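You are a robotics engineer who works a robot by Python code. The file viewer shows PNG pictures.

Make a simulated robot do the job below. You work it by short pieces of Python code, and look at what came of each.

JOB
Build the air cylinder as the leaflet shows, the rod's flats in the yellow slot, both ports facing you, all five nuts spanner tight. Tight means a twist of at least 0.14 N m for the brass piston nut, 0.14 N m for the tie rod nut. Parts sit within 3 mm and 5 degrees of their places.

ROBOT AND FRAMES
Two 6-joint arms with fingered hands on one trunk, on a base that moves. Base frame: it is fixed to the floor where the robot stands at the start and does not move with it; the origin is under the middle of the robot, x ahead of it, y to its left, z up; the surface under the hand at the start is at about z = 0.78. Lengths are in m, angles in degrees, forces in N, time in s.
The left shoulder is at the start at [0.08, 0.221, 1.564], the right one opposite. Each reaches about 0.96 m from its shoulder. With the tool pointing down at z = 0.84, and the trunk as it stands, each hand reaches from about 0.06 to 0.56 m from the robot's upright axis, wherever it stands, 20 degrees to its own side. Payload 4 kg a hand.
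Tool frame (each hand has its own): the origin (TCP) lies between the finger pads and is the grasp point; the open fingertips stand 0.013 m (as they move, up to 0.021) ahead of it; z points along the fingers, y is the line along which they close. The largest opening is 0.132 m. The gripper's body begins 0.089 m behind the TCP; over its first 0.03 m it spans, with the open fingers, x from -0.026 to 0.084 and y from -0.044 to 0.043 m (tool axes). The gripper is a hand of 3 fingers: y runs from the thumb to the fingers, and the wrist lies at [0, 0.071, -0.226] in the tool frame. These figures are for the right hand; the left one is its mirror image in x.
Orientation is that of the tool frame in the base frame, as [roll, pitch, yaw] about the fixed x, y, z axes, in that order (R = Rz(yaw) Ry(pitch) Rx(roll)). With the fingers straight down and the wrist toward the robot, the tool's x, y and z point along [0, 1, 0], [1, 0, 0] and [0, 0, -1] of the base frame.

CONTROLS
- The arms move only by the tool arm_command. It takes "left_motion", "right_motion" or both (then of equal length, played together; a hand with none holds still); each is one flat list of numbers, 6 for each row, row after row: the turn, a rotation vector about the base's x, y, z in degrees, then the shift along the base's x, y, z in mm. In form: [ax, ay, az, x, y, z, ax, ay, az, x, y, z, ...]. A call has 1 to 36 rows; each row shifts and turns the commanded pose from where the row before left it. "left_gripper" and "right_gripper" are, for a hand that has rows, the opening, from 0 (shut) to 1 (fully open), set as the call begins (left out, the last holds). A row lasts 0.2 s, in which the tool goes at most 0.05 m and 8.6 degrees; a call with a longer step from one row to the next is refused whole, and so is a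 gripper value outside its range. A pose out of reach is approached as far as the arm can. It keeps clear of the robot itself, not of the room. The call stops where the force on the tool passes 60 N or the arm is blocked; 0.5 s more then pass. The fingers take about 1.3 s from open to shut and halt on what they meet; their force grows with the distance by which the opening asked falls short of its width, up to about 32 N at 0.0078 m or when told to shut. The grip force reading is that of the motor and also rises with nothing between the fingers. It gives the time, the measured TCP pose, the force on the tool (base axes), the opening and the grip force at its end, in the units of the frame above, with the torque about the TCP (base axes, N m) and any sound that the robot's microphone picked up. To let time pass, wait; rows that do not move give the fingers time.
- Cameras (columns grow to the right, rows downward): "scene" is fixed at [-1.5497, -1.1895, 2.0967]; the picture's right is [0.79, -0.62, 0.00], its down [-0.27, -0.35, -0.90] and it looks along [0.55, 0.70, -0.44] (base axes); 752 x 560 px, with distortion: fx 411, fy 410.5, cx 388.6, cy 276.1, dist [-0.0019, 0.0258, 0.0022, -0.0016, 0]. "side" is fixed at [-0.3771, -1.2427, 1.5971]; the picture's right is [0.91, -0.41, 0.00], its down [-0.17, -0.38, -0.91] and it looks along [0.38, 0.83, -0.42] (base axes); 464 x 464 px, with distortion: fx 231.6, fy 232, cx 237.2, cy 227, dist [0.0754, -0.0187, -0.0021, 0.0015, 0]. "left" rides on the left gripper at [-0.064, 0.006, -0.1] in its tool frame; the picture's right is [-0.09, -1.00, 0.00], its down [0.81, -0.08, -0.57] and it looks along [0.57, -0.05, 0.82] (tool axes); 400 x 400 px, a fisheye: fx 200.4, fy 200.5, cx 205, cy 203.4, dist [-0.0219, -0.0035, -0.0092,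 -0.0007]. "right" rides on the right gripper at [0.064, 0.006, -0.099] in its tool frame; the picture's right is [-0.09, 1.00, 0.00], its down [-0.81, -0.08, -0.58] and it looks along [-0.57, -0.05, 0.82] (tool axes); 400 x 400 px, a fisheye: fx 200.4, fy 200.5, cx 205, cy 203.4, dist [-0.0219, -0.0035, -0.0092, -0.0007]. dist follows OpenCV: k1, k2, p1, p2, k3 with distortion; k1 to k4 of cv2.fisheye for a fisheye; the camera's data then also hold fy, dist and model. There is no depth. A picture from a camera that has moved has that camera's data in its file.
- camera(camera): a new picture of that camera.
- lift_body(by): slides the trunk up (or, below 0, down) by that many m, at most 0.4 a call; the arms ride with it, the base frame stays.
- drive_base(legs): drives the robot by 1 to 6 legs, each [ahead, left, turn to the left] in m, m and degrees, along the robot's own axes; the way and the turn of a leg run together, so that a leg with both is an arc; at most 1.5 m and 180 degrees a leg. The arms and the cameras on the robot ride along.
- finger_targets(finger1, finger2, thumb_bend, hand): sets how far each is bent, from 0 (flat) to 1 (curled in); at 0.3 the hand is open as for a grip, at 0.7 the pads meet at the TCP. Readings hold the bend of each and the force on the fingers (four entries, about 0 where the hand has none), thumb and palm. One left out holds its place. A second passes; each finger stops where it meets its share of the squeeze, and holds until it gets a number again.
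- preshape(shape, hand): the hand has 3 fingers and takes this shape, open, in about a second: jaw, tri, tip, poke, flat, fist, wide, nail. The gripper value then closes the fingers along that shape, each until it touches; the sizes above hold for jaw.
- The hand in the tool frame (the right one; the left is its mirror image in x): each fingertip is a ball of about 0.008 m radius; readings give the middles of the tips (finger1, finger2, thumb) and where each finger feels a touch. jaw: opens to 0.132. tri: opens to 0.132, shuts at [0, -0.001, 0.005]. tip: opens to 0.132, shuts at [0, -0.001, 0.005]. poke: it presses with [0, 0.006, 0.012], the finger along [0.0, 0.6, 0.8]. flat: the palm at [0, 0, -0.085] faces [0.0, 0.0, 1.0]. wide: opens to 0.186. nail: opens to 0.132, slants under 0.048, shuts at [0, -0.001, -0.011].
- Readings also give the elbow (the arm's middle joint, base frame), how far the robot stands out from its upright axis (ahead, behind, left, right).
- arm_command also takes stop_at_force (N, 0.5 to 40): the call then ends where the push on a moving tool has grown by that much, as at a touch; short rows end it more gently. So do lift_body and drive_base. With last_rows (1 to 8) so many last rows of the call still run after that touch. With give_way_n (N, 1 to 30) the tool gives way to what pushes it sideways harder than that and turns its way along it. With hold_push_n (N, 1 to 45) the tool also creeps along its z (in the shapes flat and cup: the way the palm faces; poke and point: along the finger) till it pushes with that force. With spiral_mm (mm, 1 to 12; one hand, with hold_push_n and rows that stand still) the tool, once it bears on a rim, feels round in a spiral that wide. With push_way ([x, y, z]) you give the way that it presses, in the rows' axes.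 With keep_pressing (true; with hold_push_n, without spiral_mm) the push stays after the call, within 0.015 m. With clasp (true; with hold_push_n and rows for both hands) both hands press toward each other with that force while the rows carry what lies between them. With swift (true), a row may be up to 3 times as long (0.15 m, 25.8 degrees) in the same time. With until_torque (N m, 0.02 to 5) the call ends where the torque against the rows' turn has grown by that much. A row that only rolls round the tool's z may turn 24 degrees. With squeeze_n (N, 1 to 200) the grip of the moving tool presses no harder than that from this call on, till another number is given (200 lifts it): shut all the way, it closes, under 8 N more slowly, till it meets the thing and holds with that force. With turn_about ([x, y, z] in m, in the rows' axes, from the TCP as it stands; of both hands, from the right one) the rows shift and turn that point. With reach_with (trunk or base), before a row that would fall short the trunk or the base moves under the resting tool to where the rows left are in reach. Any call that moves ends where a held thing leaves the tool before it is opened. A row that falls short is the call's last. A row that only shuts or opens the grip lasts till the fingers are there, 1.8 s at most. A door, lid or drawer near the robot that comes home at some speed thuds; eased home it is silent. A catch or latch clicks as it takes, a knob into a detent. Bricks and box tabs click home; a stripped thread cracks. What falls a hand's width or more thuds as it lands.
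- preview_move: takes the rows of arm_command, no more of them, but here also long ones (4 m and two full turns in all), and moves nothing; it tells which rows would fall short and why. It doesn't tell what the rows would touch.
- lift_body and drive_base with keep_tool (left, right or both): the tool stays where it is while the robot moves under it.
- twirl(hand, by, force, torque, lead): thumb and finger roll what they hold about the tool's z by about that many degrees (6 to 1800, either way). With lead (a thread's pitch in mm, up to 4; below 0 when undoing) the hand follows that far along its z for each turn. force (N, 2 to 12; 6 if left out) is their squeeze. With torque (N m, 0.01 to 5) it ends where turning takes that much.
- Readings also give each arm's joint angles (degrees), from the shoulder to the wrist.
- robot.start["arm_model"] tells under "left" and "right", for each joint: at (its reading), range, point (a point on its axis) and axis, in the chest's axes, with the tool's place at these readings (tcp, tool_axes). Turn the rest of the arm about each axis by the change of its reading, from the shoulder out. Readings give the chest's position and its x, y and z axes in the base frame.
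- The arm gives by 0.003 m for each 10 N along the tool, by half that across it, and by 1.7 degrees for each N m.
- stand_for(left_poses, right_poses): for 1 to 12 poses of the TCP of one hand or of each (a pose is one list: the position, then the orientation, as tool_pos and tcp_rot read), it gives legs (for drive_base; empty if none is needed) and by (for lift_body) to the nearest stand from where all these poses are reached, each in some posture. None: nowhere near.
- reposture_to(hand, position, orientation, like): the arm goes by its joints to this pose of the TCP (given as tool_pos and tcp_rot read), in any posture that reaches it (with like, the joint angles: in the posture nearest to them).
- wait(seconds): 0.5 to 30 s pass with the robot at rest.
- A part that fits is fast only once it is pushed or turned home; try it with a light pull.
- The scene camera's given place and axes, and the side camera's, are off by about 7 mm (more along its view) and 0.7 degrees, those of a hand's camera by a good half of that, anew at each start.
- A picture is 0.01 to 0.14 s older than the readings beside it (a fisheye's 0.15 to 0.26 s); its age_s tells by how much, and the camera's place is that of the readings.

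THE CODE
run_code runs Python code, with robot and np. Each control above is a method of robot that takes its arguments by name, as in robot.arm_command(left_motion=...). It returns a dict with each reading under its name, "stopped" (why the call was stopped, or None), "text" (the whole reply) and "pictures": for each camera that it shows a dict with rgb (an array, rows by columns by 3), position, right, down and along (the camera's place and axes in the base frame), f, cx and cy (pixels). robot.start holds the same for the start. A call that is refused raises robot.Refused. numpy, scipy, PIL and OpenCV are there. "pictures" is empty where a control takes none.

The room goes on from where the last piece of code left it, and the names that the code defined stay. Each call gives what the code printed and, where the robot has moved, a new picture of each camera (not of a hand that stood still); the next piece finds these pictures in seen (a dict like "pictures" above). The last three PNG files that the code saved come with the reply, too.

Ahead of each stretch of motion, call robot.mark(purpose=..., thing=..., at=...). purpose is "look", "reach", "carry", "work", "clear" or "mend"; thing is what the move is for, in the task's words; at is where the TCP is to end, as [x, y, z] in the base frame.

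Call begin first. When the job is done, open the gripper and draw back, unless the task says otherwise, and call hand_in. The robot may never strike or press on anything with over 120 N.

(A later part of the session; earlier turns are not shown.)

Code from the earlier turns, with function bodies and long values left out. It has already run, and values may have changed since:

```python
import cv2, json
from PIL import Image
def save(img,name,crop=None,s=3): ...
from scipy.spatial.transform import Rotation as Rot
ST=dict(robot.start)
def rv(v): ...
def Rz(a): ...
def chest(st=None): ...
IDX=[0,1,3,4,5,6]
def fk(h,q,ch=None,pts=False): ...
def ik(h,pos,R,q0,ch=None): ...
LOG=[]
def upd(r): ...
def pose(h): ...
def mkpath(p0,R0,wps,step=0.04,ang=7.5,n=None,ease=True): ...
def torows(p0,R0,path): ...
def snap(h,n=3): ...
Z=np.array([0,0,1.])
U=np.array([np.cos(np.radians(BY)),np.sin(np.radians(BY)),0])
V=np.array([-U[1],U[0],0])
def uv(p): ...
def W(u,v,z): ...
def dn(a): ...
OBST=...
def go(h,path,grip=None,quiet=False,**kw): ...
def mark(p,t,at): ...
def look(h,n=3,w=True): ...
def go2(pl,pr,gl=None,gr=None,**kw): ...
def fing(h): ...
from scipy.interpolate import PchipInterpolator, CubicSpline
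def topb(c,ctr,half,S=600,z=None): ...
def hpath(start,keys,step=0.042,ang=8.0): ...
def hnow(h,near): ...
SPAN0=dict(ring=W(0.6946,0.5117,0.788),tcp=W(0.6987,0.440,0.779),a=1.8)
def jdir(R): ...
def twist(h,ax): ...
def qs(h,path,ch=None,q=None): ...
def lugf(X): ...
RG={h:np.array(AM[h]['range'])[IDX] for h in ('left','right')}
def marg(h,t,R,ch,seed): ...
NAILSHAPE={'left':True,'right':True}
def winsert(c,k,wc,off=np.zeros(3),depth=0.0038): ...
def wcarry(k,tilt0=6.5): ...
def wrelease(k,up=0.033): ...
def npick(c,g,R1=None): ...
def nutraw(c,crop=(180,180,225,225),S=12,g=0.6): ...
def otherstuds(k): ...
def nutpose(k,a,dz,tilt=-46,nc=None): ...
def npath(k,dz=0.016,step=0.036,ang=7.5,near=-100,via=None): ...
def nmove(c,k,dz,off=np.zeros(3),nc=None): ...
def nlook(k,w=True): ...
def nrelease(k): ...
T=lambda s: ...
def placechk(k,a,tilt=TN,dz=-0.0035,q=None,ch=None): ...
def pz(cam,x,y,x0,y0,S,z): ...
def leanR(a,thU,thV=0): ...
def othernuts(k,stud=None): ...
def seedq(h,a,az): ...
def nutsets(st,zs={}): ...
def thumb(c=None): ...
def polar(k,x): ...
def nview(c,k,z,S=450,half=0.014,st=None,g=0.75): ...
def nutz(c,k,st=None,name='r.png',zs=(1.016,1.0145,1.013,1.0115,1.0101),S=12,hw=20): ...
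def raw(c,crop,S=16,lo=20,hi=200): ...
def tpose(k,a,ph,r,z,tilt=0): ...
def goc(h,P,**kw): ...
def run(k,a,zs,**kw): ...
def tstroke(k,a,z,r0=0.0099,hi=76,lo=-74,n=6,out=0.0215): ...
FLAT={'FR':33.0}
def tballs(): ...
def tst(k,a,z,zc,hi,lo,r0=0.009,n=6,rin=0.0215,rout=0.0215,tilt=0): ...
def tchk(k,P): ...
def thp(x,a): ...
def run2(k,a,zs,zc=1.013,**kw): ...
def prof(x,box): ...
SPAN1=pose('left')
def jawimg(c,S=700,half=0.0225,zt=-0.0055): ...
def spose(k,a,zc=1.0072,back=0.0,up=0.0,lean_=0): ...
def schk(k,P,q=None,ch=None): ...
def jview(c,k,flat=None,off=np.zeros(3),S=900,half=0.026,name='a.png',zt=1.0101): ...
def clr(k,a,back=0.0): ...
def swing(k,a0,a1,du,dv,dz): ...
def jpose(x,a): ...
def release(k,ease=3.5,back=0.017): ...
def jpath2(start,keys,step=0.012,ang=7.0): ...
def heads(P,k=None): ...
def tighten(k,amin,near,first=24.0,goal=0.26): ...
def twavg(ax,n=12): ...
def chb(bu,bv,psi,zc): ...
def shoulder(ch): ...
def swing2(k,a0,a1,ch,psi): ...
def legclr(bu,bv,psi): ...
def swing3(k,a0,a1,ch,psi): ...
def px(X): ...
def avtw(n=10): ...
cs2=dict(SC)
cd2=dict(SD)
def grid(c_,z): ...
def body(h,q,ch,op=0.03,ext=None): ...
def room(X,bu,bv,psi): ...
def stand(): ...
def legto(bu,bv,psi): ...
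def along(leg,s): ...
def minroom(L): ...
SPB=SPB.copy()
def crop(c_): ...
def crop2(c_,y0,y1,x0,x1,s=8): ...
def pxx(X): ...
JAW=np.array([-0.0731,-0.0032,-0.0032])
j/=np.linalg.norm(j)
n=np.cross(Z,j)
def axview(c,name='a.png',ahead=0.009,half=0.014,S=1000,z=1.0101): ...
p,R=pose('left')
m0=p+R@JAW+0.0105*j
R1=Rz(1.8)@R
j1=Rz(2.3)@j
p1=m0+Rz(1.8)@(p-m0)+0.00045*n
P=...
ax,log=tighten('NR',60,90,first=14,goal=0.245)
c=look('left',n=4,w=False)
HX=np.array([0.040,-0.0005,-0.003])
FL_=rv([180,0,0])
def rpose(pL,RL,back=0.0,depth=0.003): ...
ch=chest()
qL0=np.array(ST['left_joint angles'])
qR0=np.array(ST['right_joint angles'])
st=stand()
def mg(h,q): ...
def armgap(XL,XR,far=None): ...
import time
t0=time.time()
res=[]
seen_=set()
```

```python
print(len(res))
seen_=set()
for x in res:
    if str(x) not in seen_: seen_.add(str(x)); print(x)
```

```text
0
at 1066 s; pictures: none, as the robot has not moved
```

```python
def oriented(az,el,roll):
    "tool z at bench heading az, el below level; roll 0: y (wrist side) up"
    z=np.cos(np.radians(el))*(np.cos(np.radians(az))*U+np.sin(np.radians(az))*V)-np.sin(np.radians(el))*Z
    y=Z-(Z@z)*z; y/=np.linalg.norm(y); return np.stack([np.cross(y,z),y,z],1)@rv([0,0,roll])
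pL0,RL0=pose('left'); pR0,RR0=pose('right')
ang=lambda A,B:np.degrees(np.linalg.norm(Rot.from_matrix(A@B.T).as_rotvec()))
def track(h,p0,R0,p1,R1,q,n=6):
    Q=[]
    for p_,R_ in mkpath(p0,R0,[(p1,R1)],step=1,ang=22):
        q2,e=ik(h,p_,R_,q,ch)
        if e>1 or np.abs(q2-q).max()>70: return None
        q=q2; Q.append(q)
    return np.array(Q)
t0=time.time(); res=[]
for u,v,z in [(0.36,0.0,1.1)]:
  for az in (-90,-60):
    for el in (45,20,0):
      for roll in range(-180,180,30):
        RL=oriented(az,el,roll); pL=W(u,v,z); pR,RR=rpose(pL,RL)
        QL=track('left',pL0,RL0,pL,RL,qL0)
        if QL is None: continue
        QR=track('right',pR0,RR0,pR,RR,qR0)
        print(az,el,roll,'turn',round(ang(RL,RL0)),round(ang(RR,RR0)),'L',round(min(mg('left',q) for q in QL)),np.round(QL[-1]).astype(int),'R',None if QR is None else (round(min(mg('right',q) for q in QR)),np.round(QR[-1]).astype(int).tolist()))
print(time.time()-t0)
```

```text
-90 45 -180 turn 45 138 L 27 [-11  20   0  70  85 -79  91] R None
-90 45 -150 turn 50 135 L 18 [-11  27   0  61  81 -97  66] R None
-90 45 -120 turn 69 135 L 4 [ -13   32    0   55   69 -111   40] R None
-90 45 0 turn 174 163 L 2 [ -22   25    0   79    5 -102  -67] R None
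-90 45 120 turn 79 153 L 10 [-16  11   0  87  55 -46 162] R None
-90 45 150 turn 57 144 L 31 [-13  14   0  80  78 -59 121] R None
-90 20 -180 turn 70 116 L 26 [ -8  25   0  46 112 -89  69] R (8, [13, 20, 0, 50, 67, -95, -113])
-90 20 -150 turn 73 111 L 9 [  -8   34    0   32  100 -106   39] R (23, [12, 16, 0, 50, 78, -78, -141])
-90 20 -120 turn 86 111 L 1 [  -9   40    0   26   81 -114   10] R None
-90 20 -90 turn 104 116 L 0 [ -10   37    0   36   64 -115  -13] R None
-90 20 -60 turn 126 126 L 4 [ -11   32    0   51   49 -111  -34] R None
-90 20 -30 turn 150 139 L 11 [ -12   27    0   64   37 -102  -55] R None
-90 20 0 turn 175 155 L 18 [-14  21   0  75  29 -88 -75] R None
-90 20 120 turn 93 139 L 29 [-11  11   0  72 100 -46 132] R None
-90 20 150 turn 77 125 L 28 [ -9  17   0  60 113 -67  97] R None
-90 0 -60 turn 134 112 L 10 [  -8   46    0   12   59 -101  -64] R None
-90 0 -30 turn 154 129 L 20 [ -9  29   0  48  54 -94 -71] R None
-90 0 0 turn 175 149 L 25 [-10  21   0  63  51 -78 -89] R None
-90 0 90 turn 124 148 L 15 [-11  12   0  63 108 -41 157] R None
-90 0 120 turn 107 129 L 28 [-11  17   0  49 132 -60 112] R None
-90 0 150 turn 95 111 L 18 [-10  31   0  20 136 -90  78] R None
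-60 45 -180 turn 57 135 L 35 [-18   5   0  91  77 -43 104] R None
-60 45 -150 turn 45 135 L 31 [-15   9   0  86  78 -65  79] R None
-60 45 -120 turn 50 139 L 26 [-15  14   0  83  71 -84  59] R None
-60 45 -90 turn 69 145 L 17 [-16  18   0  81  58 -98  39] R None
-60 45 -60 turn 93 153 L 8 [ -19   21    0   82   41 -107   16] R None
-60 45 -30 turn 119 163 L 6 [ -22   21    0   85   22 -109   -9] R None
-60 45 0 turn 146 175 L 6 [ -26   18    0   89    3 -104  -33] R None
-60 45 30 turn 174 174 L 6 [-29  14   0  94 -11 -91 -55] R None
-60 45 150 turn 79 138 L 21 [-23   2   0  95  50 -24 151] R None
-60 20 -180 turn 77 110 L 32 [-15   4   0  75 125 -53  59] R None
-60 20 -150 turn 70 111 L 30 [-12   8   0  71 110 -71  44] R None
-60 20 -120 turn 73 116 L 28 [-11  11   0  71  93 -83  28] R None
-60 20 -90 turn 86 126 L 25 [-11  13   0  75  75 -90  11] R None
-60 20 -60 turn 105 139 L 24 [-13  12   0  81  56 -91  -6] R None
-60 20 -30 turn 127 155 L 22 [-16  11   0  88  37 -87 -24] R None
-60 20 0 turn 150 172 L 21 [-20   7   0  93  19 -78 -40] R None
-60 20 30 turn 175 171 L 20 [-24   4   0  96   4 -62 -55] R None
-60 20 120 turn 114 125 L 2 [-24  -2   0  88 162  -7  72] R None
-60 20 150 turn 93 116 L 24 [-20   0   0  81 140 -31  71] R None
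-60 0 -180 turn 95 91 L 16 [-17  13   0  49 148 -80  38] R (3, [8, 41, 0, 28, 38, -103, -131])
-60 0 -150 turn 90 91 L 24 [-13  17   0  45 129 -91  18] R (14, [10, 38, 0, 29, 52, -91, -155])
-60 0 -120 turn 92 99 L 22 [-11  17   0  49 109 -93   0] R None
-60 0 -90 turn 101 112 L 25 [-10  15   0  59  90 -90 -16] R None
-60 0 -60 turn 116 129 L 27 [-11  12   0  70  72 -83 -31] R None
-60 0 -30 turn 134 149 L 26 [-13   7   0  79  55 -71 -44] R None
-60 0 0 turn 154 170 L 26 [-17   3   0  86  40 -56 -56] R None
-60 0 30 turn 176 169 L 25 [-20   0   0  89  24 -36 -66] R None
-60 0 150 turn 107 98 L 0 [-20   7   0  58 164 -61  55] R None
22.645956993103027
at 1066 s; pictures: none, as the robot has not moved
```

```python
rng=np.random.default_rng(1); t0=time.time(); res=[]
qLs=np.array([-8,30,0,36,100,-100,45.]); qRs=np.array([12,16,0,50,78,-78,-141.])
while time.time()-t0<45:
    u,v,z=rng.uniform(0.28,0.45),rng.uniform(-0.05,0.15),rng.uniform(1.1,1.35); az,el,roll=rng.uniform(-100,-65),rng.uniform(-5,35),rng.uniform(-190,-135)
    RL=oriented(az,el,roll); pL=W(u,v,z); qL,e=ik('left',pL,RL,qLs,ch)
    if e>1 or mg('left',qL)<12: continue
    pR,RR=rpose(pL,RL); qR,e=ik('right',pR,RR,qRs,ch)
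    if e>1 or mg('right',qR)<12: continue
    XL=body('left',qL,ch,0.006); XR=body('right',qR,ch,0.05)
    res.append((round(u,3),round(v,3),round(z,3),round(az),round(el),round(roll),round(mg('left',qL)),round(mg('right',qR)),round(ang(RL,RL0)),round(ang(RR,RR0)),min(min(room(XL,*st).values()),min(room(XR,*st).values())),np.round(qL).astype(int).tolist(),np.round(qR).astype(int).tolist()))
print(len(res))
for x in sorted(res,key=lambda x:-x[0])[:12]: print(x)
print()
for x in sorted(res,key=lambda x:-min(x[6],x[7]))[:10]: print(x)
```

```text
239
(0.45, 0.002, 1.312, -79, 27, -155, 31, 20, 63, 117, 0.251, [-7, 33, 0, 74, 99, -84, 85], [10, 32, 0, 58, 80, -95, -113])
(0.447, 0.071, 1.254, -87, 27, -165, 20, 30, 63, 119, 0.177, [-1, 35, 0, 60, 102, -95, 83], [3, 26, 0, 59, 79, -85, -107])
(0.445, 0.105, 1.298, -73, 19, -140, 17, 33, 72, 109, 0.204, [3, 30, 0, 73, 105, -98, 67], [0, 32, 0, 58, 77, -82, -126])
(0.445, -0.003, 1.197, -91, 21, -159, 12, 32, 70, 113, 0.121, [-7, 50, 0, 20, 103, -103, 52], [11, 25, 0, 55, 74, -83, -119])
(0.444, 0.09, 1.278, -91, 23, -176, 22, 26, 66, 118, 0.197, [2, 35, 0, 62, 107, -93, 94], [1, 24, 0, 71, 73, -89, -88])
(0.443, 0.087, 1.327, -70, 21, -161, 38, 15, 69, 111, 0.245, [1, 24, 0, 87, 104, -77, 90], [2, 38, 0, 56, 73, -100, -107])
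(0.442, 0.087, 1.278, -65, 4, -157, 34, 15, 86, 94, 0.169, [0, 20, 0, 74, 122, -81, 61], [1, 41, 0, 53, 58, -100, -119])
(0.442, 0.077, 1.227, -84, 32, -190, 40, 13, 62, 127, 0.155, [-1, 26, 0, 74, 96, -75, 107], [2, 39, 0, 32, 77, -102, -103])
(0.441, 0.097, 1.297, -95, 15, -188, 25, 18, 75, 116, 0.208, [2, 35, 0, 59, 115, -90, 103], [0, 24, 0, 81, 67, -97, -68])
(0.441, 0.062, 1.305, -93, 30, -174, 22, 28, 60, 124, 0.232, [-2, 37, 0, 66, 101, -93, 99], [3, 22, 0, 75, 79, -87, -88])
(0.439, 0.13, 1.279, -76, 24, -158, 22, 28, 66, 114, 0.182, [6, 27, 0, 75, 105, -93, 84], [-3, 32, 0, 56, 76, -87, -111])
(0.439, -0.046, 1.316, -66, 17, -137, 38, 15, 74, 108, 0.247, [-13, 27, 0, 80, 100, -77, 62], [14, 41, 0, 47, 76, -100, -137])

(0.408, 0.042, 1.24, -89, 34, -169, 25, 26, 55, 127, 0.183, [-4, 29, 0, 74, 95, -90, 93], [5, 20, 0, 62, 85, -89, -106])
(0.356, 0.136, 1.113, -75, 20, -177, 27, 25, 72, 112, 0.106, [7, 11, 0, 68, 111, -88, 75], [-3, 30, 0, 36, 68, -90, -120])
(0.385, 0.074, 1.209, -84, 35, -167, 25, 26, 55, 126, 0.156, [-1, 21, 0, 80, 95, -90, 91], [2, 21, 0, 56, 86, -89, -114])
(0.356, 0.015, 1.221, -72, 23, -137, 26, 25, 69, 113, 0.19, [-8, 14, 0, 87, 98, -89, 62], [10, 20, 0, 62, 82, -90, -138])
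(0.354, 0.124, 1.196, -82, 32, -177, 27, 24, 58, 125, 0.161, [5, 13, 0, 88, 98, -88, 99], [-3, 18, 0, 61, 82, -91, -104])
(0.427, 0.133, 1.258, -66, 24, -144, 24, 28, 65, 115, 0.151, [6, 21, 0, 84, 100, -91, 73], [-3, 39, 0, 36, 81, -87, -137])
(0.281, 0.052, 1.282, -73, 23, -141, 25, 24, 68, 113, 0.163, [-4, 5, 0, 110, 100, -90, 79], [7, 5, 0, 93, 81, -91, -118])
(0.408, 0.022, 1.289, -98, 33, -179, 24, 26, 57, 129, 0.231, [-6, 34, 0, 71, 98, -91, 105], [8, 15, 0, 81, 83, -89, -86])
(0.341, 0.12, 1.186, -91, 31, -186, 24, 27, 60, 127, 0.159, [5, 15, 0, 83, 100, -91, 103], [-3, 11, 0, 71, 81, -88, -93])
(0.397, 0.038, 1.223, -66, 12, -135, 27, 24, 79, 104, 0.162, [-5, 16, 0, 78, 107, -88, 47], [7, 31, 0, 51, 73, -91, -144])
at 1066 s; pictures: none, as the robot has not moved
```

```python
HP=W(0.44,0.05,1.21); HR_=oriented(-85,28,-168)
qL,e=ik('left',HP,HR_,qLs,ch); pR,RR=rpose(HP,HR_); qR,e2=ik('right',pR,RR,qRs,ch); print(mg('left',qL),mg('right',qR),e,e2)
p,R=pose('left')
P=[(ax+Rz(d)@(p-ax),Rz(d)@R) for d in (3.5,7,7,7)]
mark('clear','spanner off the tie rod nut',P[-1][0])
r=go('left',P); fing('left'); print(ST['left_mean force'],twist('left',ax))
c=look('left',n=4,w=False); jview(c,'NR',S=750)
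```

```text
25.293517920423938 25.458088240620157 2.189993527992196e-12 5.069070982003621e-13
t=1067.1 stopped=None
 left pos=[0.4383, 0.0265, 1.0059] rot=[-179.5, 0.0, 161.8] F=[-2.8, 2.6, -1.9] M=[0.03, 0.01, 0.09] open=0.005 grip=14.1 q=[-7.6, 26.3, 0.0, 64.6, 40.1, -85.3, 96.8]
 tips [[-0.0117, 0.0104, -0.0109], [0.0119, 0.0096, -0.0099], [0.0, -0.0116, -0.0136]] ff [4.8, 7.8, 0.0, 0.0, 11.3, 0.0] bend [0.73, 0.74, 0.56] {'left_touch': [[-0.0159, 0.0062, -0.0044], [0.0066, 0.0052, -0.0033], [0.0041, -0.0091, -0.0033]], 'the left tool went since the first touch': [-0.0005, 0.0017, -0.0056]}
[-3.09, 1.57, -1.02] 0.06421577448649399
nut from jaw: along 0.7, across -1.0, jaw z 1.0092, heading -14.7
at 1067 s; pictures: scene, left, side, a.png
```

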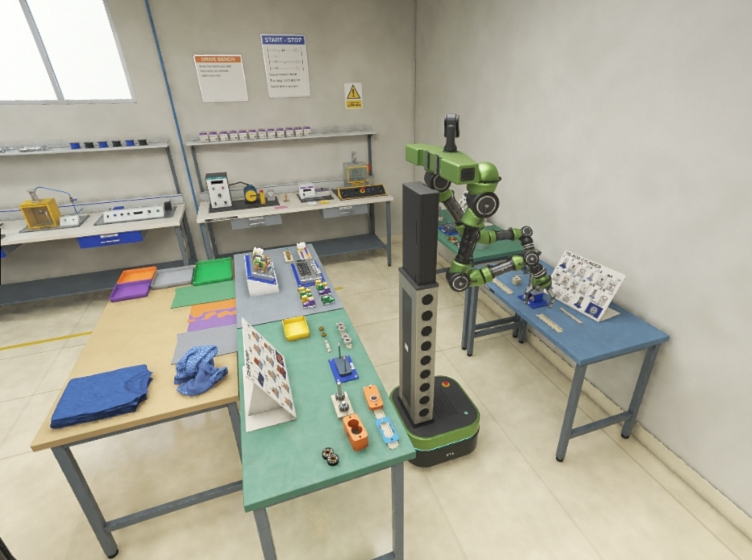

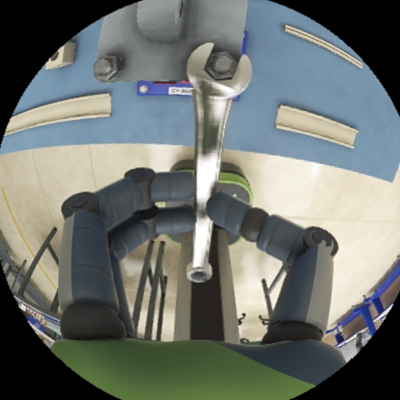

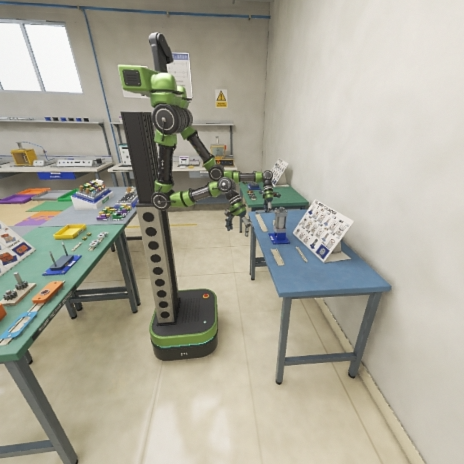

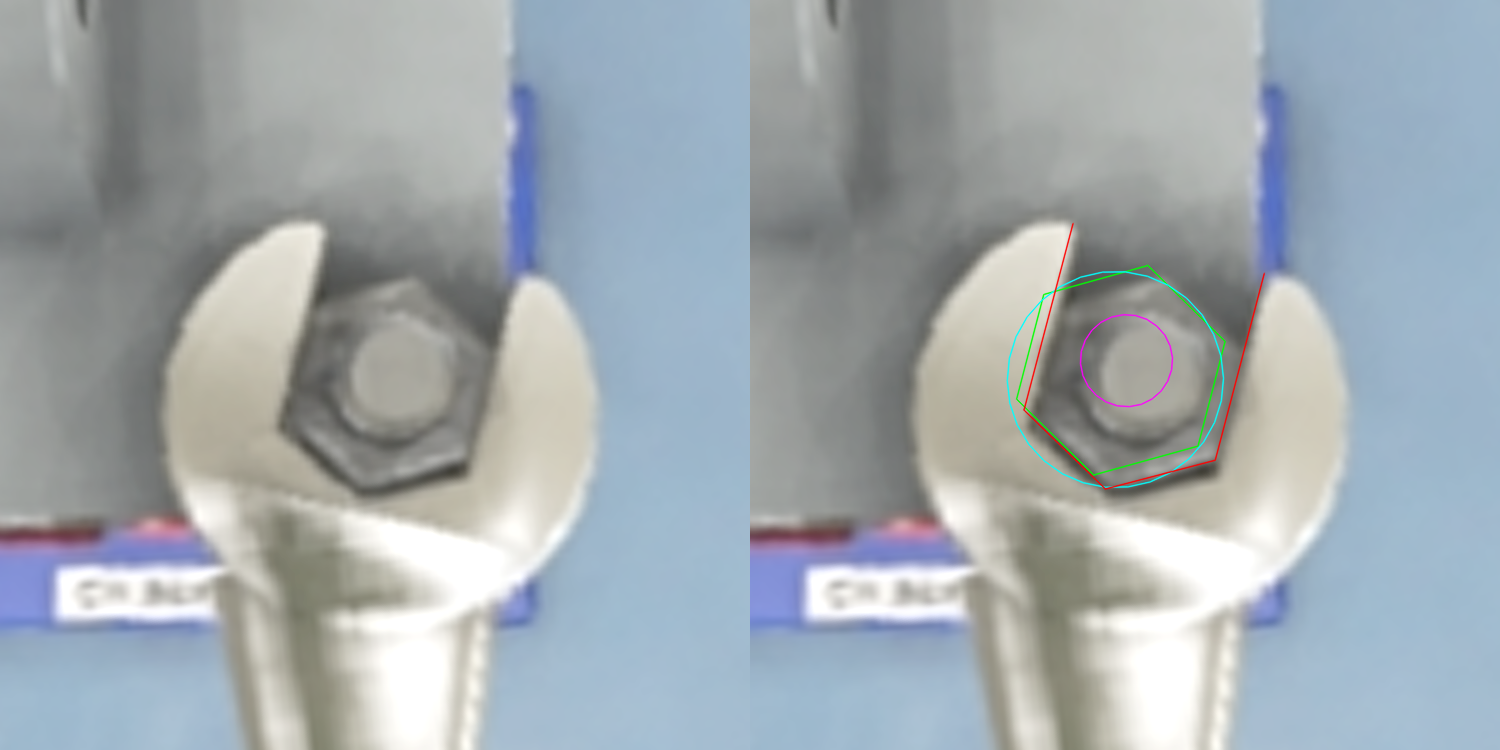

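```python
from scipy.spatial.transform import Slerp
def smooth(p0,R0,keys,R1,n,rs=None):
    "n rows through the key points, turning on the way, with gentle start and end"
    K=np.array([p0]+list(keys)); s=np.r_[0,np.cumsum(np.linalg.norm(np.diff(K,axis=0),axis=1))]; s/=s[-1]
    f=PchipInterpolator(s,K) if len(K)>2 else (lambda t:K[0]+t*(K[1]-K[0])); sl=Slerp([0,1],Rot.from_matrix([R0,R1]))
    v=np.minimum(1,np.minimum(np.arange(n)+1,n-np.arange(n))/2.5); t=np.clip(np.cumsum(v)/v.sum(),0,1)
    return [(f(x),sl(float(np.clip(rs(x) if rs else x,0,1))).as_matrix()) for x in t]
p,R=pose('left'); j=jdir(R); j[2]=0; j/=np.linalg.norm(j)
P1=[(p-b*j,R) for b in (0.002,0.005,0.009,0.014,0.02)]
def hopaths(pl,Rl):
    PL=smooth(pl,Rl,[pl+W(-0.012,-0.008,0.05),W(0.405,0.09,1.16),HP],HR_,18,rs=lambda x:(x-0.08)/0.92)
    pR,RR=rpose(HP,HR_,back=0.05); p2,R2_=pose('right')
    PR=smooth(p2,R2_,[W(0.30,-0.13,1.14),pR],RR,18); return PL,PR
PL,PR=hopaths(*P1[-1]); NAILSHAPE['right']=False
QL=qs('left',PL); QR=qs('right',PR)
print('L',round(min(mg('left',q[:7]) for q in QL)),QL[:,7].max().round(2),np.abs(np.diff(QL[:,:7],axis=0)).max().round(),'R',round(min(mg('right',q[:7]) for q in QR)),QR[:,7].max().round(2),np.abs(np.diff(QR[:,:7],axis=0)).max().round())
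XLs=[body('left',q[:7],ch,0.006,SPB) for q in QL]; XRs=[body('right',q[:7],ch,0.05) for q in QR]
print([room(x,*st)['cyl'] for x in XLs]); print(minroom([room(x,*st) for x in XLs]),minroom([room(x,*st) for x in XRs])); print([round(armgap(a_,b_),3) for a_,b_ in zip(XLs,XRs)])
print(heads(PL[:6]))
print(robot.preview_move(left_motion=torows(p,R,P1+PL),right_motion=torows(*pose('right'),[pose('right')]*5+PR))['text'])
print(max(ang(a_[1],b_[1]) for a_,b_ in zip(PR,PR[1:])),max(np.linalg.norm(a_[0]-b_[0]) for a_,b_ in zip(PR,PR[1:])))
```

```text
L 22 0.0 4.0 R 7 0.0 10.0
[-0.01, -0.006, 0.002, 0.015, 0.028, 0.041, 0.055, 0.07, 0.085, 0.099, 0.105, 0.111, 0.116, 0.121, 0.127, 0.133, 0.139, 0.142]
{'bench': 0.22, 'legs': 0.504, 'behind': 0.679, 'base': 0.752, 'column': 0.253, 'cyl': -0.01} {'bench': 0.283, 'legs': 0.329, 'behind': 0.465, 'base': 0.777, 'column': 0.049, 'cyl': 0.174}
[0.292, 0.292, 0.292, 0.292, 0.292, 0.273, 0.252, 0.231, 0.209, 0.188, 0.167, 0.147, 0.129, 0.11, 0.083, 0.058, 0.043, 0.038]
[5.9, 14.6, 28.8, 42.6, 55.6, 68.2]
every row is in reach
left fingertips at the last pose, as now bent (base frame): [[0.45, -0.083, 1.207], [0.427, -0.076, 1.203], [0.432, -0.086, 1.225]]
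right fingertips at the last pose, as now bent (base frame): [[0.356, -0.138, 1.226], [0.379, -0.146, 1.23], [0.401, -0.099, 1.133]]
7.3074543174733435 0.02292559331161658
at 1067 s; pictures: scene, side
```

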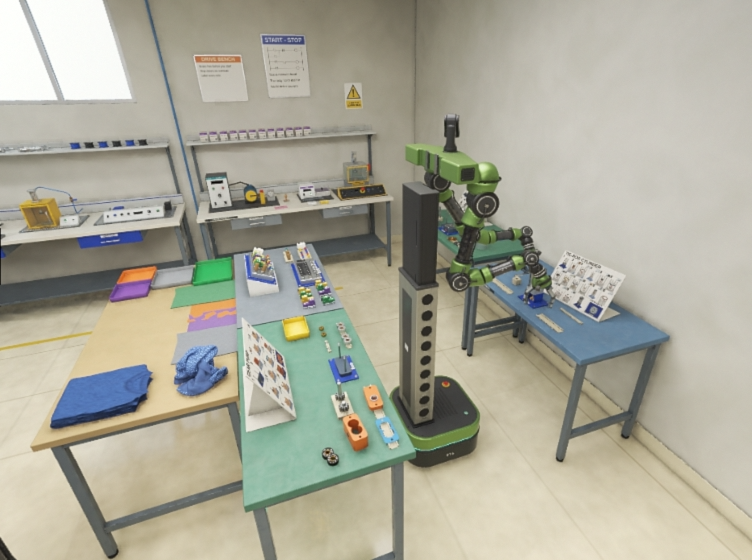

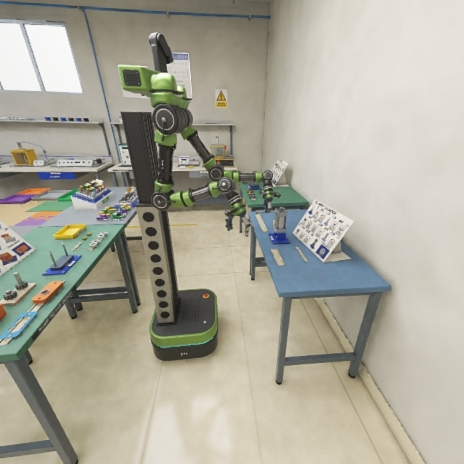

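```python
mark('mend','spanner, to turn it back over',PR[-1][0])
r=upd(robot.preshape(shape='jaw',hand='right')); print(ST['right_fingertips'],ST['left_opening'])
p,R=pose('left'); P1=[(p-b*j,R) for b in (0.002,0.005,0.009,0.014,0.02)]
mark('clear','spanner off the tie rod nut',P1[-1][0])
r=go('left',P1,stop_at_force=7); fing('left')
if not r.get('stopped'):
    PL,PR=hopaths(*pose('left'))
    mark('mend','spanner, to turn it back over',HP)
    r=go2(PL,PR,gr=0.034/0.132); fing('left'); fing('right')
    cL=look('left',n=5); cR=look('right',n=5,w=False)
    Image.fromarray(np.hstack([cv2.resize(x['rgb'][0:330,90:310],None,fx=3,fy=3,interpolation=cv2.INTER_CUBIC) for x in (cL,cR)])).save('a.png')
```

```text
[[0.0119, 0.0739, 0.0056], [-0.0122, 0.0735, 0.0048], [0.0006, -0.0753, 0.0034]] 0.005
t=1069.5 stopped=None
 left pos=[0.4217, 0.0388, 1.007] rot=[-179.4, 0.1, 161.7] F=[-0.3, 0.1, -0.7] M=[-0.01, 0.0, 0.03] open=0.005 grip=14.5 q=[-7.2, 22.6, 0.0, 70.5, 40.1, -87.1, 97.8]
 tips [[-0.0117, 0.0104, -0.0109], [0.0119, 0.0096, -0.0099], [0.0, -0.0116, -0.0136]] ff [3.6, 7.9, 0.0, 0.0, 11.6, 0.0] bend [0.73, 0.73, 0.56] {'left_touch': [[-0.0157, 0.0055, -0.0036], [0.0061, 0.0052, -0.0025], [0.0018, -0.0095, -0.0032]], 'the left tool went since the first touch': [-0.0005, 0.0017, -0.0056]}
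t=1071.3 stopped=stopped in row 7 (left hand): the held thing left the tool; the commanded pose is now the measured one
 left pos=[0.4084, 0.0292, 1.0711] rot=[-166.9, 2.4, 161.0] F=[-0.5, 0.4, 0.2] M=[-0.02, 0.0, 0.02] open=0.0 grip=14.2 q=[-3.5, 19.1, 0.0, 83.1, 53.0, -93.0, 99.7]
 right pos=[0.1605, -0.253, 1.1124] rot=[150.1, 12.0, -162.0] F=[0.6, -0.3, -0.4] M=[0.02, 0.01, 0.01] open=0.0303 grip=17.7 q=[19.6, 3.4, 0.0, 114.5, 4.4, -102.7, -143.9]
 tips [[-0.0118, 0.0053, -0.0133], [0.0125, 0.0026, -0.012], [0.0001, -0.0018, -0.0179]] ff [0.1, 0.1, 0.1, 0.1, 0.0, 0.0] bend [0.76, 0.77, 0.62] {'left_touch': [[-0.0157, 0.0055, -0.0036], [0.0061, 0.0052, -0.0025], [0.0018, -0.0095, -0.0032]], 'the left tool went since the first touch': [-0.0005, 0.0017, -0.0056]}
 tips [[0.0123, 0.0169, 0.0024], [-0.0113, 0.0192, 0.0032], [0.0003, -0.0157, 0.0]] ff [0.0, 0.1, 0.0, 0.0, 0.1, 0.0] bend [0.65, 0.64, 0.62] {'right_touch': [None, None, [-0.0048, -0.0505, 0.0064]]}
at 1077 s; pictures: scene, right, left, side, a.png
```

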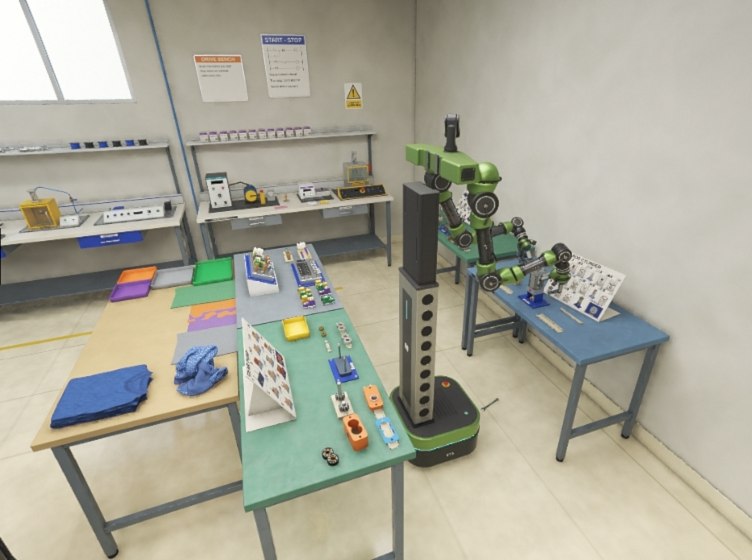

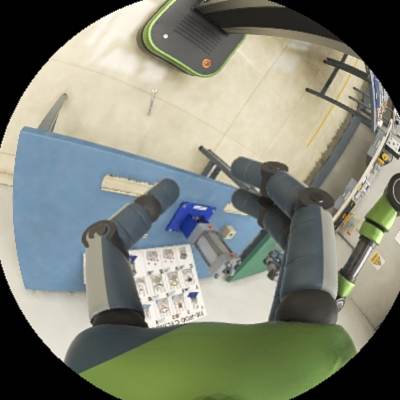

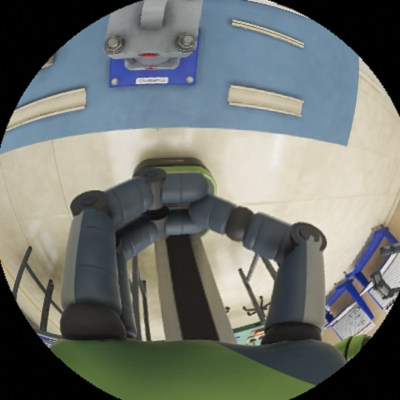

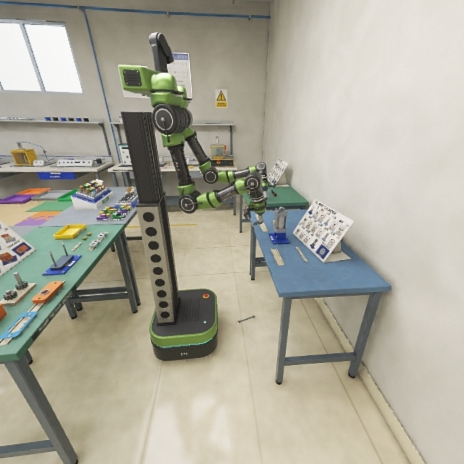

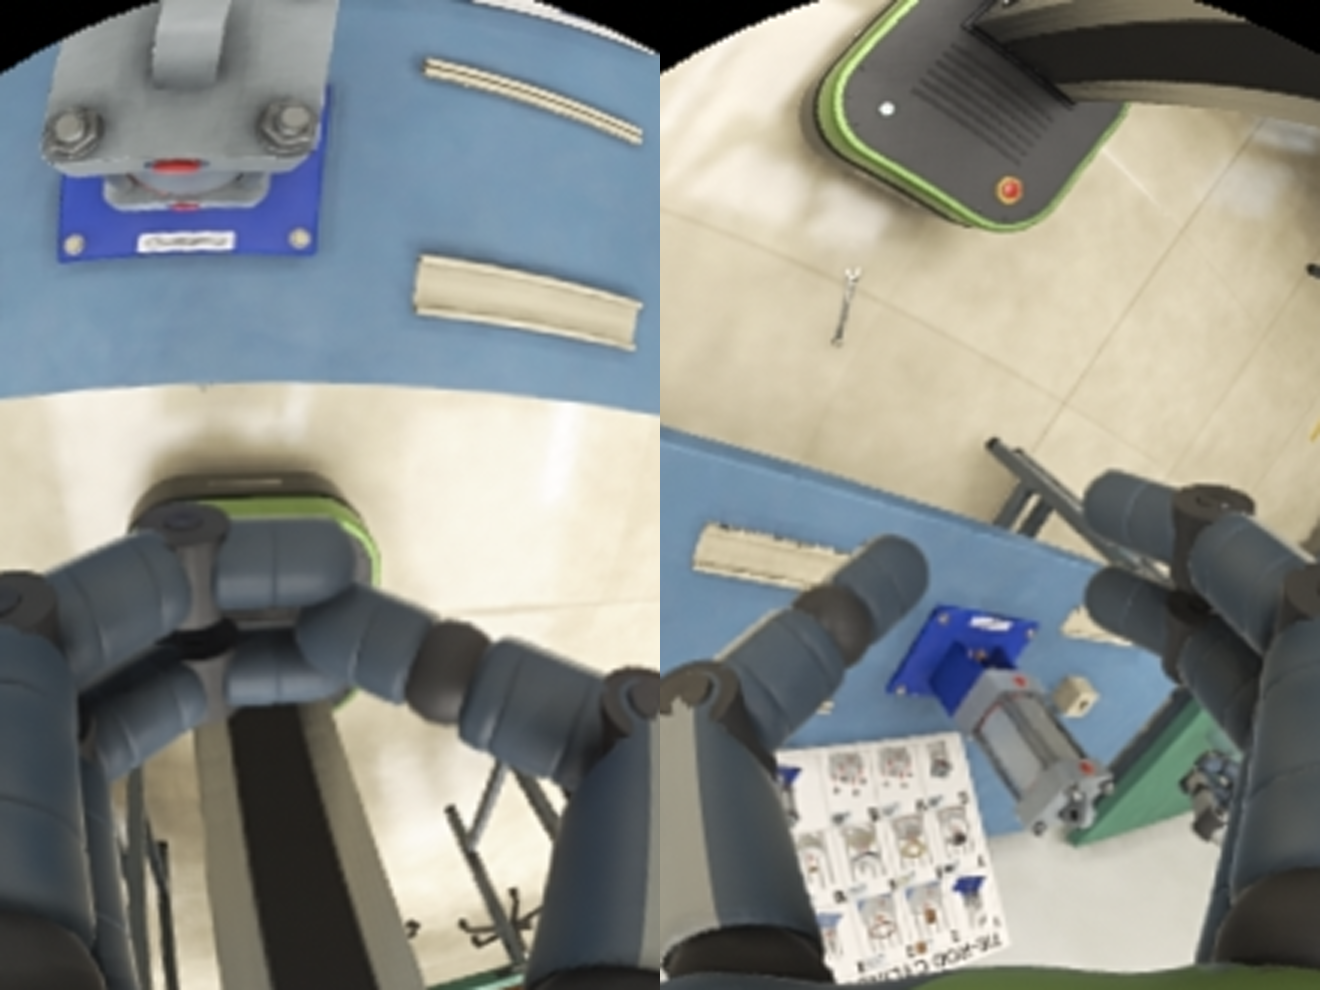

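```python
cs2['rgb']=snap('scene',6)['rgb']; cd2['rgb']=snap('side',6)['rgb']; cR=look('right',n=10,w=False)
ims=[]
for c_ in (cs2,cd2,cR):
    im,res=topb(c_,W(0.28,0.2,0.003),0.15,600); ims.append(im)
Image.fromarray(np.hstack(ims)).save('a.png'); print(1/res/1000,stand(),ST['clock'])
save(cR['rgb'],'b.png',(135,80,175,125),20)
```

```text
2.0 (np.float64(-0.21238782648088458), np.float64(0.09037666271071118), -0.5) 1072.2
at 1089 s; pictures: a.png, b.png
```

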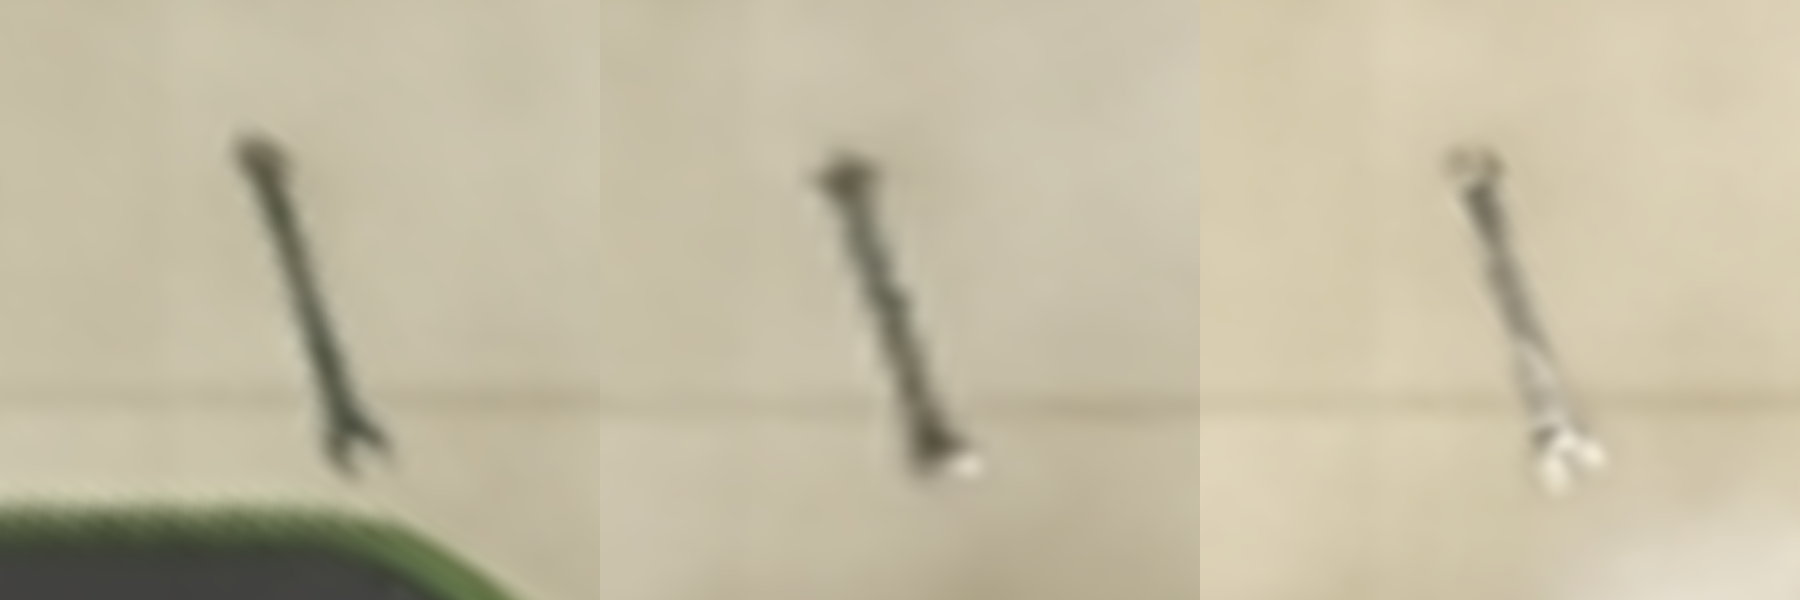

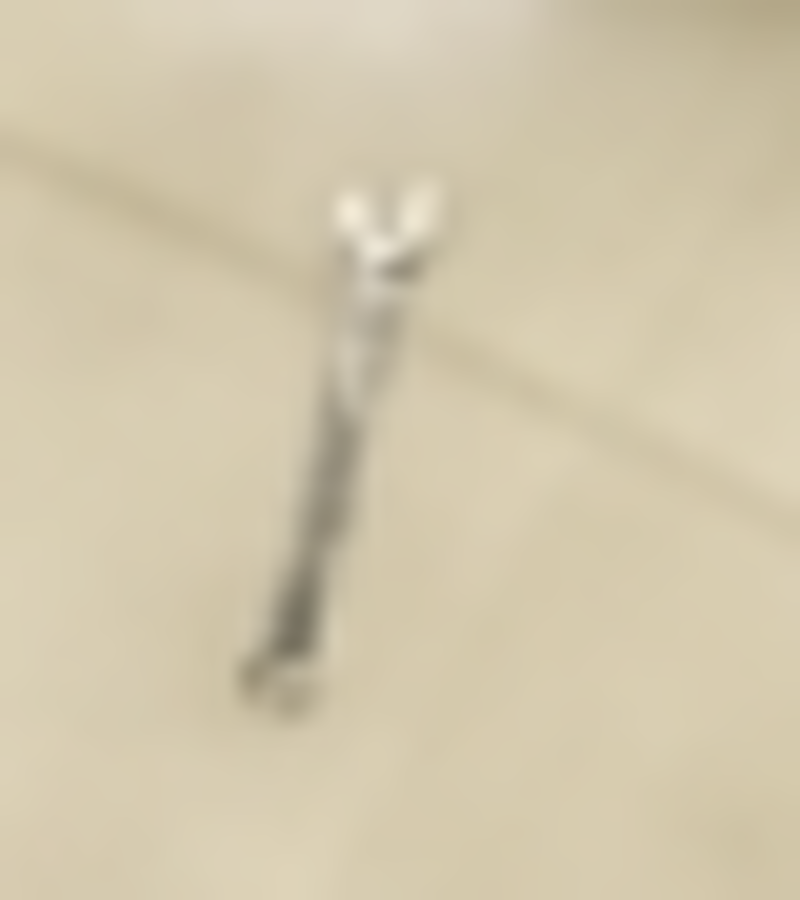

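```python
jw=W(0.199,0.165,0.003); rg=W(0.3475,0.2125,0.003); e=(rg-jw)/np.linalg.norm(rg-jw); FA=np.degrees(np.arctan2(e@V,e@U))+90; g=jw+0.073*e; g[2]=0; print(uv(g),FA)
st=stand()
for zc in(0.79,0.81,0.83):
    m,q=marg('left',g,dn(FA),chb(*st,zc),[0,20,0,40,40,-50,100]); print(zc,m,np.round(q),room(body('left',q,chb(*st,zc)),*st))
print('SPAN0',{k:(uv(v) if k!='a' else v) for k,v in SPAN0.items()},uv(SPAN1[0]))
PB=W(0.697,0.434,0.779)
qi=np.array([14.7,-18.8,0,129.6,-19.6,-75.9,-150.8]); out=[]
for bu in(0.0,0.05,0.1,0.15):
  for bv in(0.1,0.0,-0.1):
    for psi in(0,15,30):
      for zc in(1.3,1.4,1.5):
        ch_=chb(bu,bv,psi,zc); wv=uv(PB+dn(181.8)@[0,0.071,-0.226])[:2]-shoulder(ch_); az=np.degrees(np.arctan2(wv[1],wv[0]))
        m,q=marg('left',PB,dn(181.8),ch_,[az-psi,20,0,60,20,-30,160])
        if m>=8:
            o=room(body('left',q,ch_)[:20],bu,bv,psi); o2=room(body('right',qi,ch_,0.05),bu,bv,psi); XR=body('right',qi,ch_,0.05)
            out.append(((bu,bv,psi,zc),round(az),m,np.round(q).astype(int).tolist(),o['cyl'],o['bench'],'R',o2['bench'],o2['cyl'],round(float((OBST['leaflet'](XR[:,:3])-XR[:,3]).min()),3)))
for x in out: print(x)
```

```text
[0.2685 0.1872 0.    ] 107.73767152985498
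0.79 46 [ -7.  11.   0.  48.  48. -51.  87.] {'bench': 0.382, 'legs': 0.424, 'behind': 0.428, 'base': 0.008, 'column': 0.197, 'cyl': 0.519}
0.81 37 [ -7.  15.   0.  39.  52. -47.  81.] {'bench': 0.352, 'legs': 0.424, 'behind': 0.428, 'base': 0.028, 'column': 0.218, 'cyl': 0.497}
0.83 20 [ -7.  22.   0.  22.  60. -42.  69.] {'bench': 0.294, 'legs': 0.424, 'behind': 0.428, 'base': 0.061, 'column': 0.258, 'cyl': 0.439}
SPAN0 {'ring': array([0.6946, 0.5117, 0.788 ]), 'tcp': array([0.6987, 0.44  , 0.779 ]), 'a': 1.8} [0.697  0.4398 0.7793]
((0.0, 0.0, 0, 1.3), 21, 15, [21, 35, 0, 59, 15, -57, 157], 0.076, 0.168, 'R', -0.004, 0.403, 0.365)
((0.0, 0.0, 0, 1.4), 21, 25, [21, 42, 0, 29, 22, -35, 147], 0.091, 0.17, 'R', 0.096, 0.411, 0.381)
((0.0, 0.0, 15, 1.3), 18, 16, [3, 49, 0, 33, 15, -45, 156], 0.088, 0.17, 'R', -0.004, 0.297, 0.241)
((0.0, -0.1, 0, 1.3), 30, 29, [30, 46, 0, 39, 23, -51, 143], 0.042, 0.17, 'R', 0.007, 0.498, 0.421)
((0.05, 0.1, 0, 1.5), 13, 19, [13, 33, 0, 26, 20, -21, 153], 0.128, 0.17, 'R', 0.196, 0.338, 0.336)
((0.05, 0.0, 0, 1.3), 23, 16, [23, 27, 0, 73, 15, -63, 156], 0.069, 0.133, 'R', -0.004, 0.389, 0.327)
((0.05, 0.0, 0, 1.4), 23, 22, [23, 28, 0, 53, 19, -46, 150], 0.072, 0.17, 'R', 0.096, 0.397, 0.343)
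((0.05, 0.0, 15, 1.3), 20, 14, [5, 36, 0, 57, 14, -56, 158], 0.081, 0.17, 'R', -0.004, 0.288, 0.197)
((0.05, 0.0, 15, 1.4), 20, 23, [5, 44, 0, 25, 22, -33, 148], 0.098, 0.17, 'R', 0.096, 0.298, 0.221)
((0.05, 0.0, 30, 1.3), 18, 18, [-12, 55, 0, 21, 17, -39, 154], 0.092, 0.17, 'R', -0.004, 0.181, 0.115)
((0.05, -0.1, 0, 1.3), 32, 27, [32, 35, 0, 59, 22, -60, 145], 0.031, 0.164, 'R', 0.006, 0.487, 0.386)
((0.05, -0.1, 0, 1.4), 32, 27, [32, 42, 0, 29, 30, -40, 132], 0.06, 0.17, 'R', 0.097, 0.493, 0.399)
((0.05, -0.1, 15, 1.3), 28, 27, [13, 47, 0, 38, 22, -50, 145], 0.048, 0.17, 'R', -0.004, 0.387, 0.262)
((0.1, 0.1, 0, 1.4), 14, 8, [14, 13, 0, 76, 10, -51, 164], 0.1, 0.17, 'R', 0.096, 0.292, 0.25)
((0.1, 0.1, 0, 1.5), 14, 15, [14, 19, 0, 50, 15, -31, 157], 0.113, 0.17, 'R', 0.196, 0.327, 0.297)
((0.1, 0.1, 15, 1.5), 11, 16, [-4, 38, 0, 18, 21, -17, 153], 0.134, 0.17, 'R', 0.196, 0.245, 0.202)
((0.1, 0.0, 0, 1.3), 25, 17, [25, 19, 0, 85, 16, -67, 155], 0.059, 0.108, 'R', -0.004, 0.38, 0.285)
((0.1, 0.0, 0, 1.4), 25, 23, [25, 19, 0, 67, 19, -51, 149], 0.059, 0.17, 'R', 0.096, 0.388, 0.302)
((0.1, 0.0, 0, 1.5), 25, 34, [25, 28, 0, 36, 31, -30, 134], 0.094, 0.17, 'R', 0.196, 0.413, 0.345)
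((0.1, 0.0, 15, 1.3), 22, 14, [7, 27, 0, 72, 14, -62, 158], 0.075, 0.136, 'R', -0.004, 0.286, 0.156)
((0.1, 0.0, 15, 1.4), 22, 20, [7, 29, 0, 52, 18, -45, 152], 0.078, 0.17, 'R', 0.096, 0.296, 0.184)
((0.1, 0.0, 30, 1.3), 20, 14, [-10, 39, 0, 53, 14, -54, 158], 0.081, 0.17, 'R', -0.004, 0.181, 0.066)
((0.1, -0.1, 0, 1.3), 35, 28, [35, 27, 0, 72, 23, -66, 144], 0.019, 0.131, 'R', 0.006, 0.479, 0.35)
((0.1, -0.1, 0, 1.4), 35, 37, [35, 30, 0, 52, 27, -50, 135], 0.027, 0.17, 'R', 0.097, 0.483, 0.364)
((0.1, -0.1, 15, 1.3), 31, 26, [16, 36, 0, 58, 21, -59, 146], 0.037, 0.166, 'R', -0.004, 0.386, 0.231)
((0.1, -0.1, 15, 1.4), 31, 26, [16, 43, 0, 28, 30, -38, 133], 0.066, 0.17, 'R', 0.096, 0.394, 0.252)
((0.1, -0.1, 30, 1.3), 28, 27, [-2, 51, 0, 29, 23, -46, 143], 0.053, 0.17, 'R', -0.004, 0.281, 0.1)
((0.15, 0.1, 0, 1.4), 16, 10, [16, 6, 0, 86, 11, -53, 162], 0.095, 0.17, 'R', 0.096, 0.28, 0.212)
((0.15, 0.1, 0, 1.5), 16, 16, [16, 10, 0, 64, 16, -35, 156], 0.104, 0.17, 'R', 0.196, 0.311, 0.258)
((0.15, 0.1, 15, 1.5), 13, 12, [-3, 20, 0, 48, 14, -30, 160], 0.119, 0.17, 'R', 0.196, 0.243, 0.159)
((0.15, 0.0, 0, 1.3), 28, 19, [28, 12, 0, 94, 18, -71, 153], 0.047, 0.09, 'R', -0.004, 0.37, 0.245)
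((0.15, 0.0, 0, 1.4), 28, 25, [28, 12, 0, 78, 20, -55, 147], 0.048, 0.17, 'R', 0.096, 0.375, 0.264)
((0.15, 0.0, 0, 1.5), 28, 36, [28, 17, 0, 54, 28, -37, 136], 0.074, 0.17, 'R', 0.196, 0.397, 0.308)
((0.15, 0.0, 15, 1.3), 24, 15, [9, 20, 0, 84, 15, -66, 157], 0.066, 0.11, 'R', -0.004, 0.286, 0.121)
((0.15, 0.0, 15, 1.4), 24, 21, [9, 20, 0, 67, 18, -50, 151], 0.066, 0.17, 'R', 0.096, 0.296, 0.151)
((0.15, 0.0, 15, 1.5), 24, 32, [9, 29, 0, 34, 30, -29, 136], 0.1, 0.17, 'R', 0.196, 0.33, 0.194)
((0.15, 0.0, 30, 1.3), 22, 15, [-8, 29, 0, 69, 15, -61, 157], 0.075, 0.143, 'R', -0.004, 0.182, 0.016)
((0.15, 0.0, 30, 1.4), 22, 21, [-8, 32, 0, 48, 19, -43, 151], 0.08, 0.17, 'R', 0.096, 0.197, 0.064)
((0.15, -0.1, 0, 1.3), 38, 30, [38, 21, 0, 82, 24, -71, 142], 0.005, 0.109, 'R', 0.006, 0.467, 0.318)
((0.15, -0.1, 0, 1.4), 38, 38, [38, 21, 0, 65, 27, -55, 134], 0.007, 0.17, 'R', 0.097, 0.469, 0.333)
((0.15, -0.1, 0, 1.5), 38, 28, [38, 31, 0, 30, 42, -35, 115], 0.076, 0.17, 'R', 0.196, 0.488, 0.371)
((0.15, -0.1, 15, 1.3), 33, 26, [18, 28, 0, 72, 22, -65, 146], 0.025, 0.132, 'R', -0.004, 0.386, 0.197)
((0.15, -0.1, 15, 1.4), 33, 35, [18, 30, 0, 51, 27, -49, 137], 0.033, 0.17, 'R', 0.096, 0.394, 0.221)
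((0.15, -0.1, 30, 1.3), 30, 27, [0, 38, 0, 54, 21, -58, 145], 0.037, 0.17, 'R', -0.004, 0.282, 0.072)
at 1089 s; pictures: none, as the robot has not moved
```

```python
ZF=0.815; ZB=1.50; SB=(0.10,0.02,0.0)
qr=np.array(ST['right_joint angles'])
print('right as is',minroom([room(body('right',qr,chb(*st,z),0.035),*st) for z in np.linspace(1.584,ZF,41)]))
print('right idle',minroom([room(body('right',qi,chb(*st,z),0.035),*st) for z in np.linspace(1.584,ZF,41)]))
for q_ in (qr,qi):
    XR=body('right',q_,chb(*SB,ZB),0.035); print(room(XR,*SB),(OBST['leaflet'](XR[:,:3])-XR[:,3]).min())
pre=W(0.215,0.19,0.99); p,R=pose('left'); PL=smooth(p,R,[W(0.29,0.175,1.05),pre],dn(FA),9)
Q=qs('left',PL); print(np.round(Q[-1]),minroom([room(body('left',q[:7],chest()),*st) for q in Q]))
print('down',minroom([room(body('left',Q[-1][:7],chb(*st,z)),*st) for z in np.linspace(1.584,ZF,41)]))
chF=chb(*st,ZF); pre2=W(0.21,0.50,0.22)
PU=hpath((g+0.016*Z,FA),[(W(0.265,0.23,0.09),120),(pre2,168)],step=0.028,ang=5)
m,q=marg('left',g,dn(FA),chF,[0,20,0,40,40,-50,100]); print(m,room(body('left',q,chF),*st))
Q=qs('left',PU,ch=chF,q=q); print(len(PU),np.round(Q[-1]),min(mg('left',q[:7]) for q in Q),minroom([room(body('left',q[:7],chF,0.006,SPB),*st) for q in Q]))
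q=Q[-1][:7]; print('up',minroom([room(body('left',q,chb(*st,z),0.006,SPB),*st) for z in np.linspace(ZF,ZB,41)]))
leg=legto(*SB); print(leg,'drive',minroom([room(body('left',q,chb(*along(leg,s),ZB),0.006,SPB),*along(leg,s)) for s in np.linspace(0,1,15)]),uv(fk('left',q,chb(*SB,ZB))[0]))
```

```text
right as is {'bench': 0.059, 'legs': 0.1, 'behind': 0.424, 'base': 0.068, 'column': 0.166, 'cyl': 0.396}
right idle {'bench': 0.158, 'legs': 0.199, 'behind': 0.343, 'base': 0.073, 'column': 0.031, 'cyl': 0.447}
{'bench': 0.221, 'legs': 0.278, 'behind': 0.826, 'base': 0.736, 'column': 0.166, 'cyl': 0.378} 0.26328938643851174
{'bench': 0.196, 'legs': 0.226, 'behind': 0.693, 'base': 0.691, 'column': 0.031, 'cyl': 0.396} 0.3345780459462254
[ -9.  -7.   0. 105.  36. -79. 116.   0.] {'bench': 0.25, 'legs': 0.529, 'behind': 0.507, 'base': 0.708, 'column': 0.099, 'cyl': 0.089}
down {'bench': 0.059, 'legs': 0.445, 'behind': 0.419, 'base': 0.064, 'column': 0.097, 'cyl': 0.172}
34 {'bench': 0.341, 'legs': 0.424, 'behind': 0.428, 'base': 0.034, 'column': 0.225, 'cyl': 0.486}
15 [ 37.  -6.   0. 103.  31. -71. 128.   0.] 43.67922520530465 {'bench': 0.259, 'legs': 0.206, 'behind': 0.417, 'base': 0.024, 'column': 0.091, 'cyl': 0.43}
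up {'bench': 0.078, 'legs': 0.206, 'behind': 0.428, 'base': 0.064, 'column': 0.105, 'cyl': 0.315}
[0.3127, -0.069, 0.5] drive {'bench': 0.113, 'legs': 0.221, 'behind': 0.478, 'base': 0.632, 'column': 0.105, 'cyl': 0.117} [0.5188 0.4333 0.905 ]
at 1089 s; pictures: none, as the robot has not moved
```

```python
mark('mend','spanner on the floor',pre)
assert robot.preview_move(left_motion=torows(*pose('left'),PL))['text'].startswith('every')
r=go('left',PL,grip=0.030/0.132,squeeze_n=200)
ok=not r.get('stopped')
dz=ZF-ST['chest position'][2]; mark('mend','spanner on the floor',pre+dz*Z)
for d in(-0.4,dz+0.4):
    if ok: r=upd(robot.lift_body(by=float(d))); ok=not r['stopped']; print(r['stopped'],ST['chest position'])
cl=look('left',n=5)
im,res=topb(cl,np.r_[g[:2],0.004],0.11,880); Image.fromarray(im).save('a.png'); print(1/res/1000,uv(g))
```

```text
t=1092.0 stopped=None
 left pos=[0.2648, 0.1113, 0.9897] rot=[179.9, -0.1, 178.8] F=[-1.3, 0.6, 0.6] M=[-0.01, -0.04, 0.01] open=0.0295 grip=0.0 q=[-9.1, -7.9, 0.0, 105.8, 35.7, -79.6, 116.0]
None [-0.1715, 0.1544, 1.1844]
None [-0.1728, 0.1546, 0.8165]
4.0 [0.2685 0.1872 0.    ]
at 1103 s; pictures: scene, right, left, side, a.png
```

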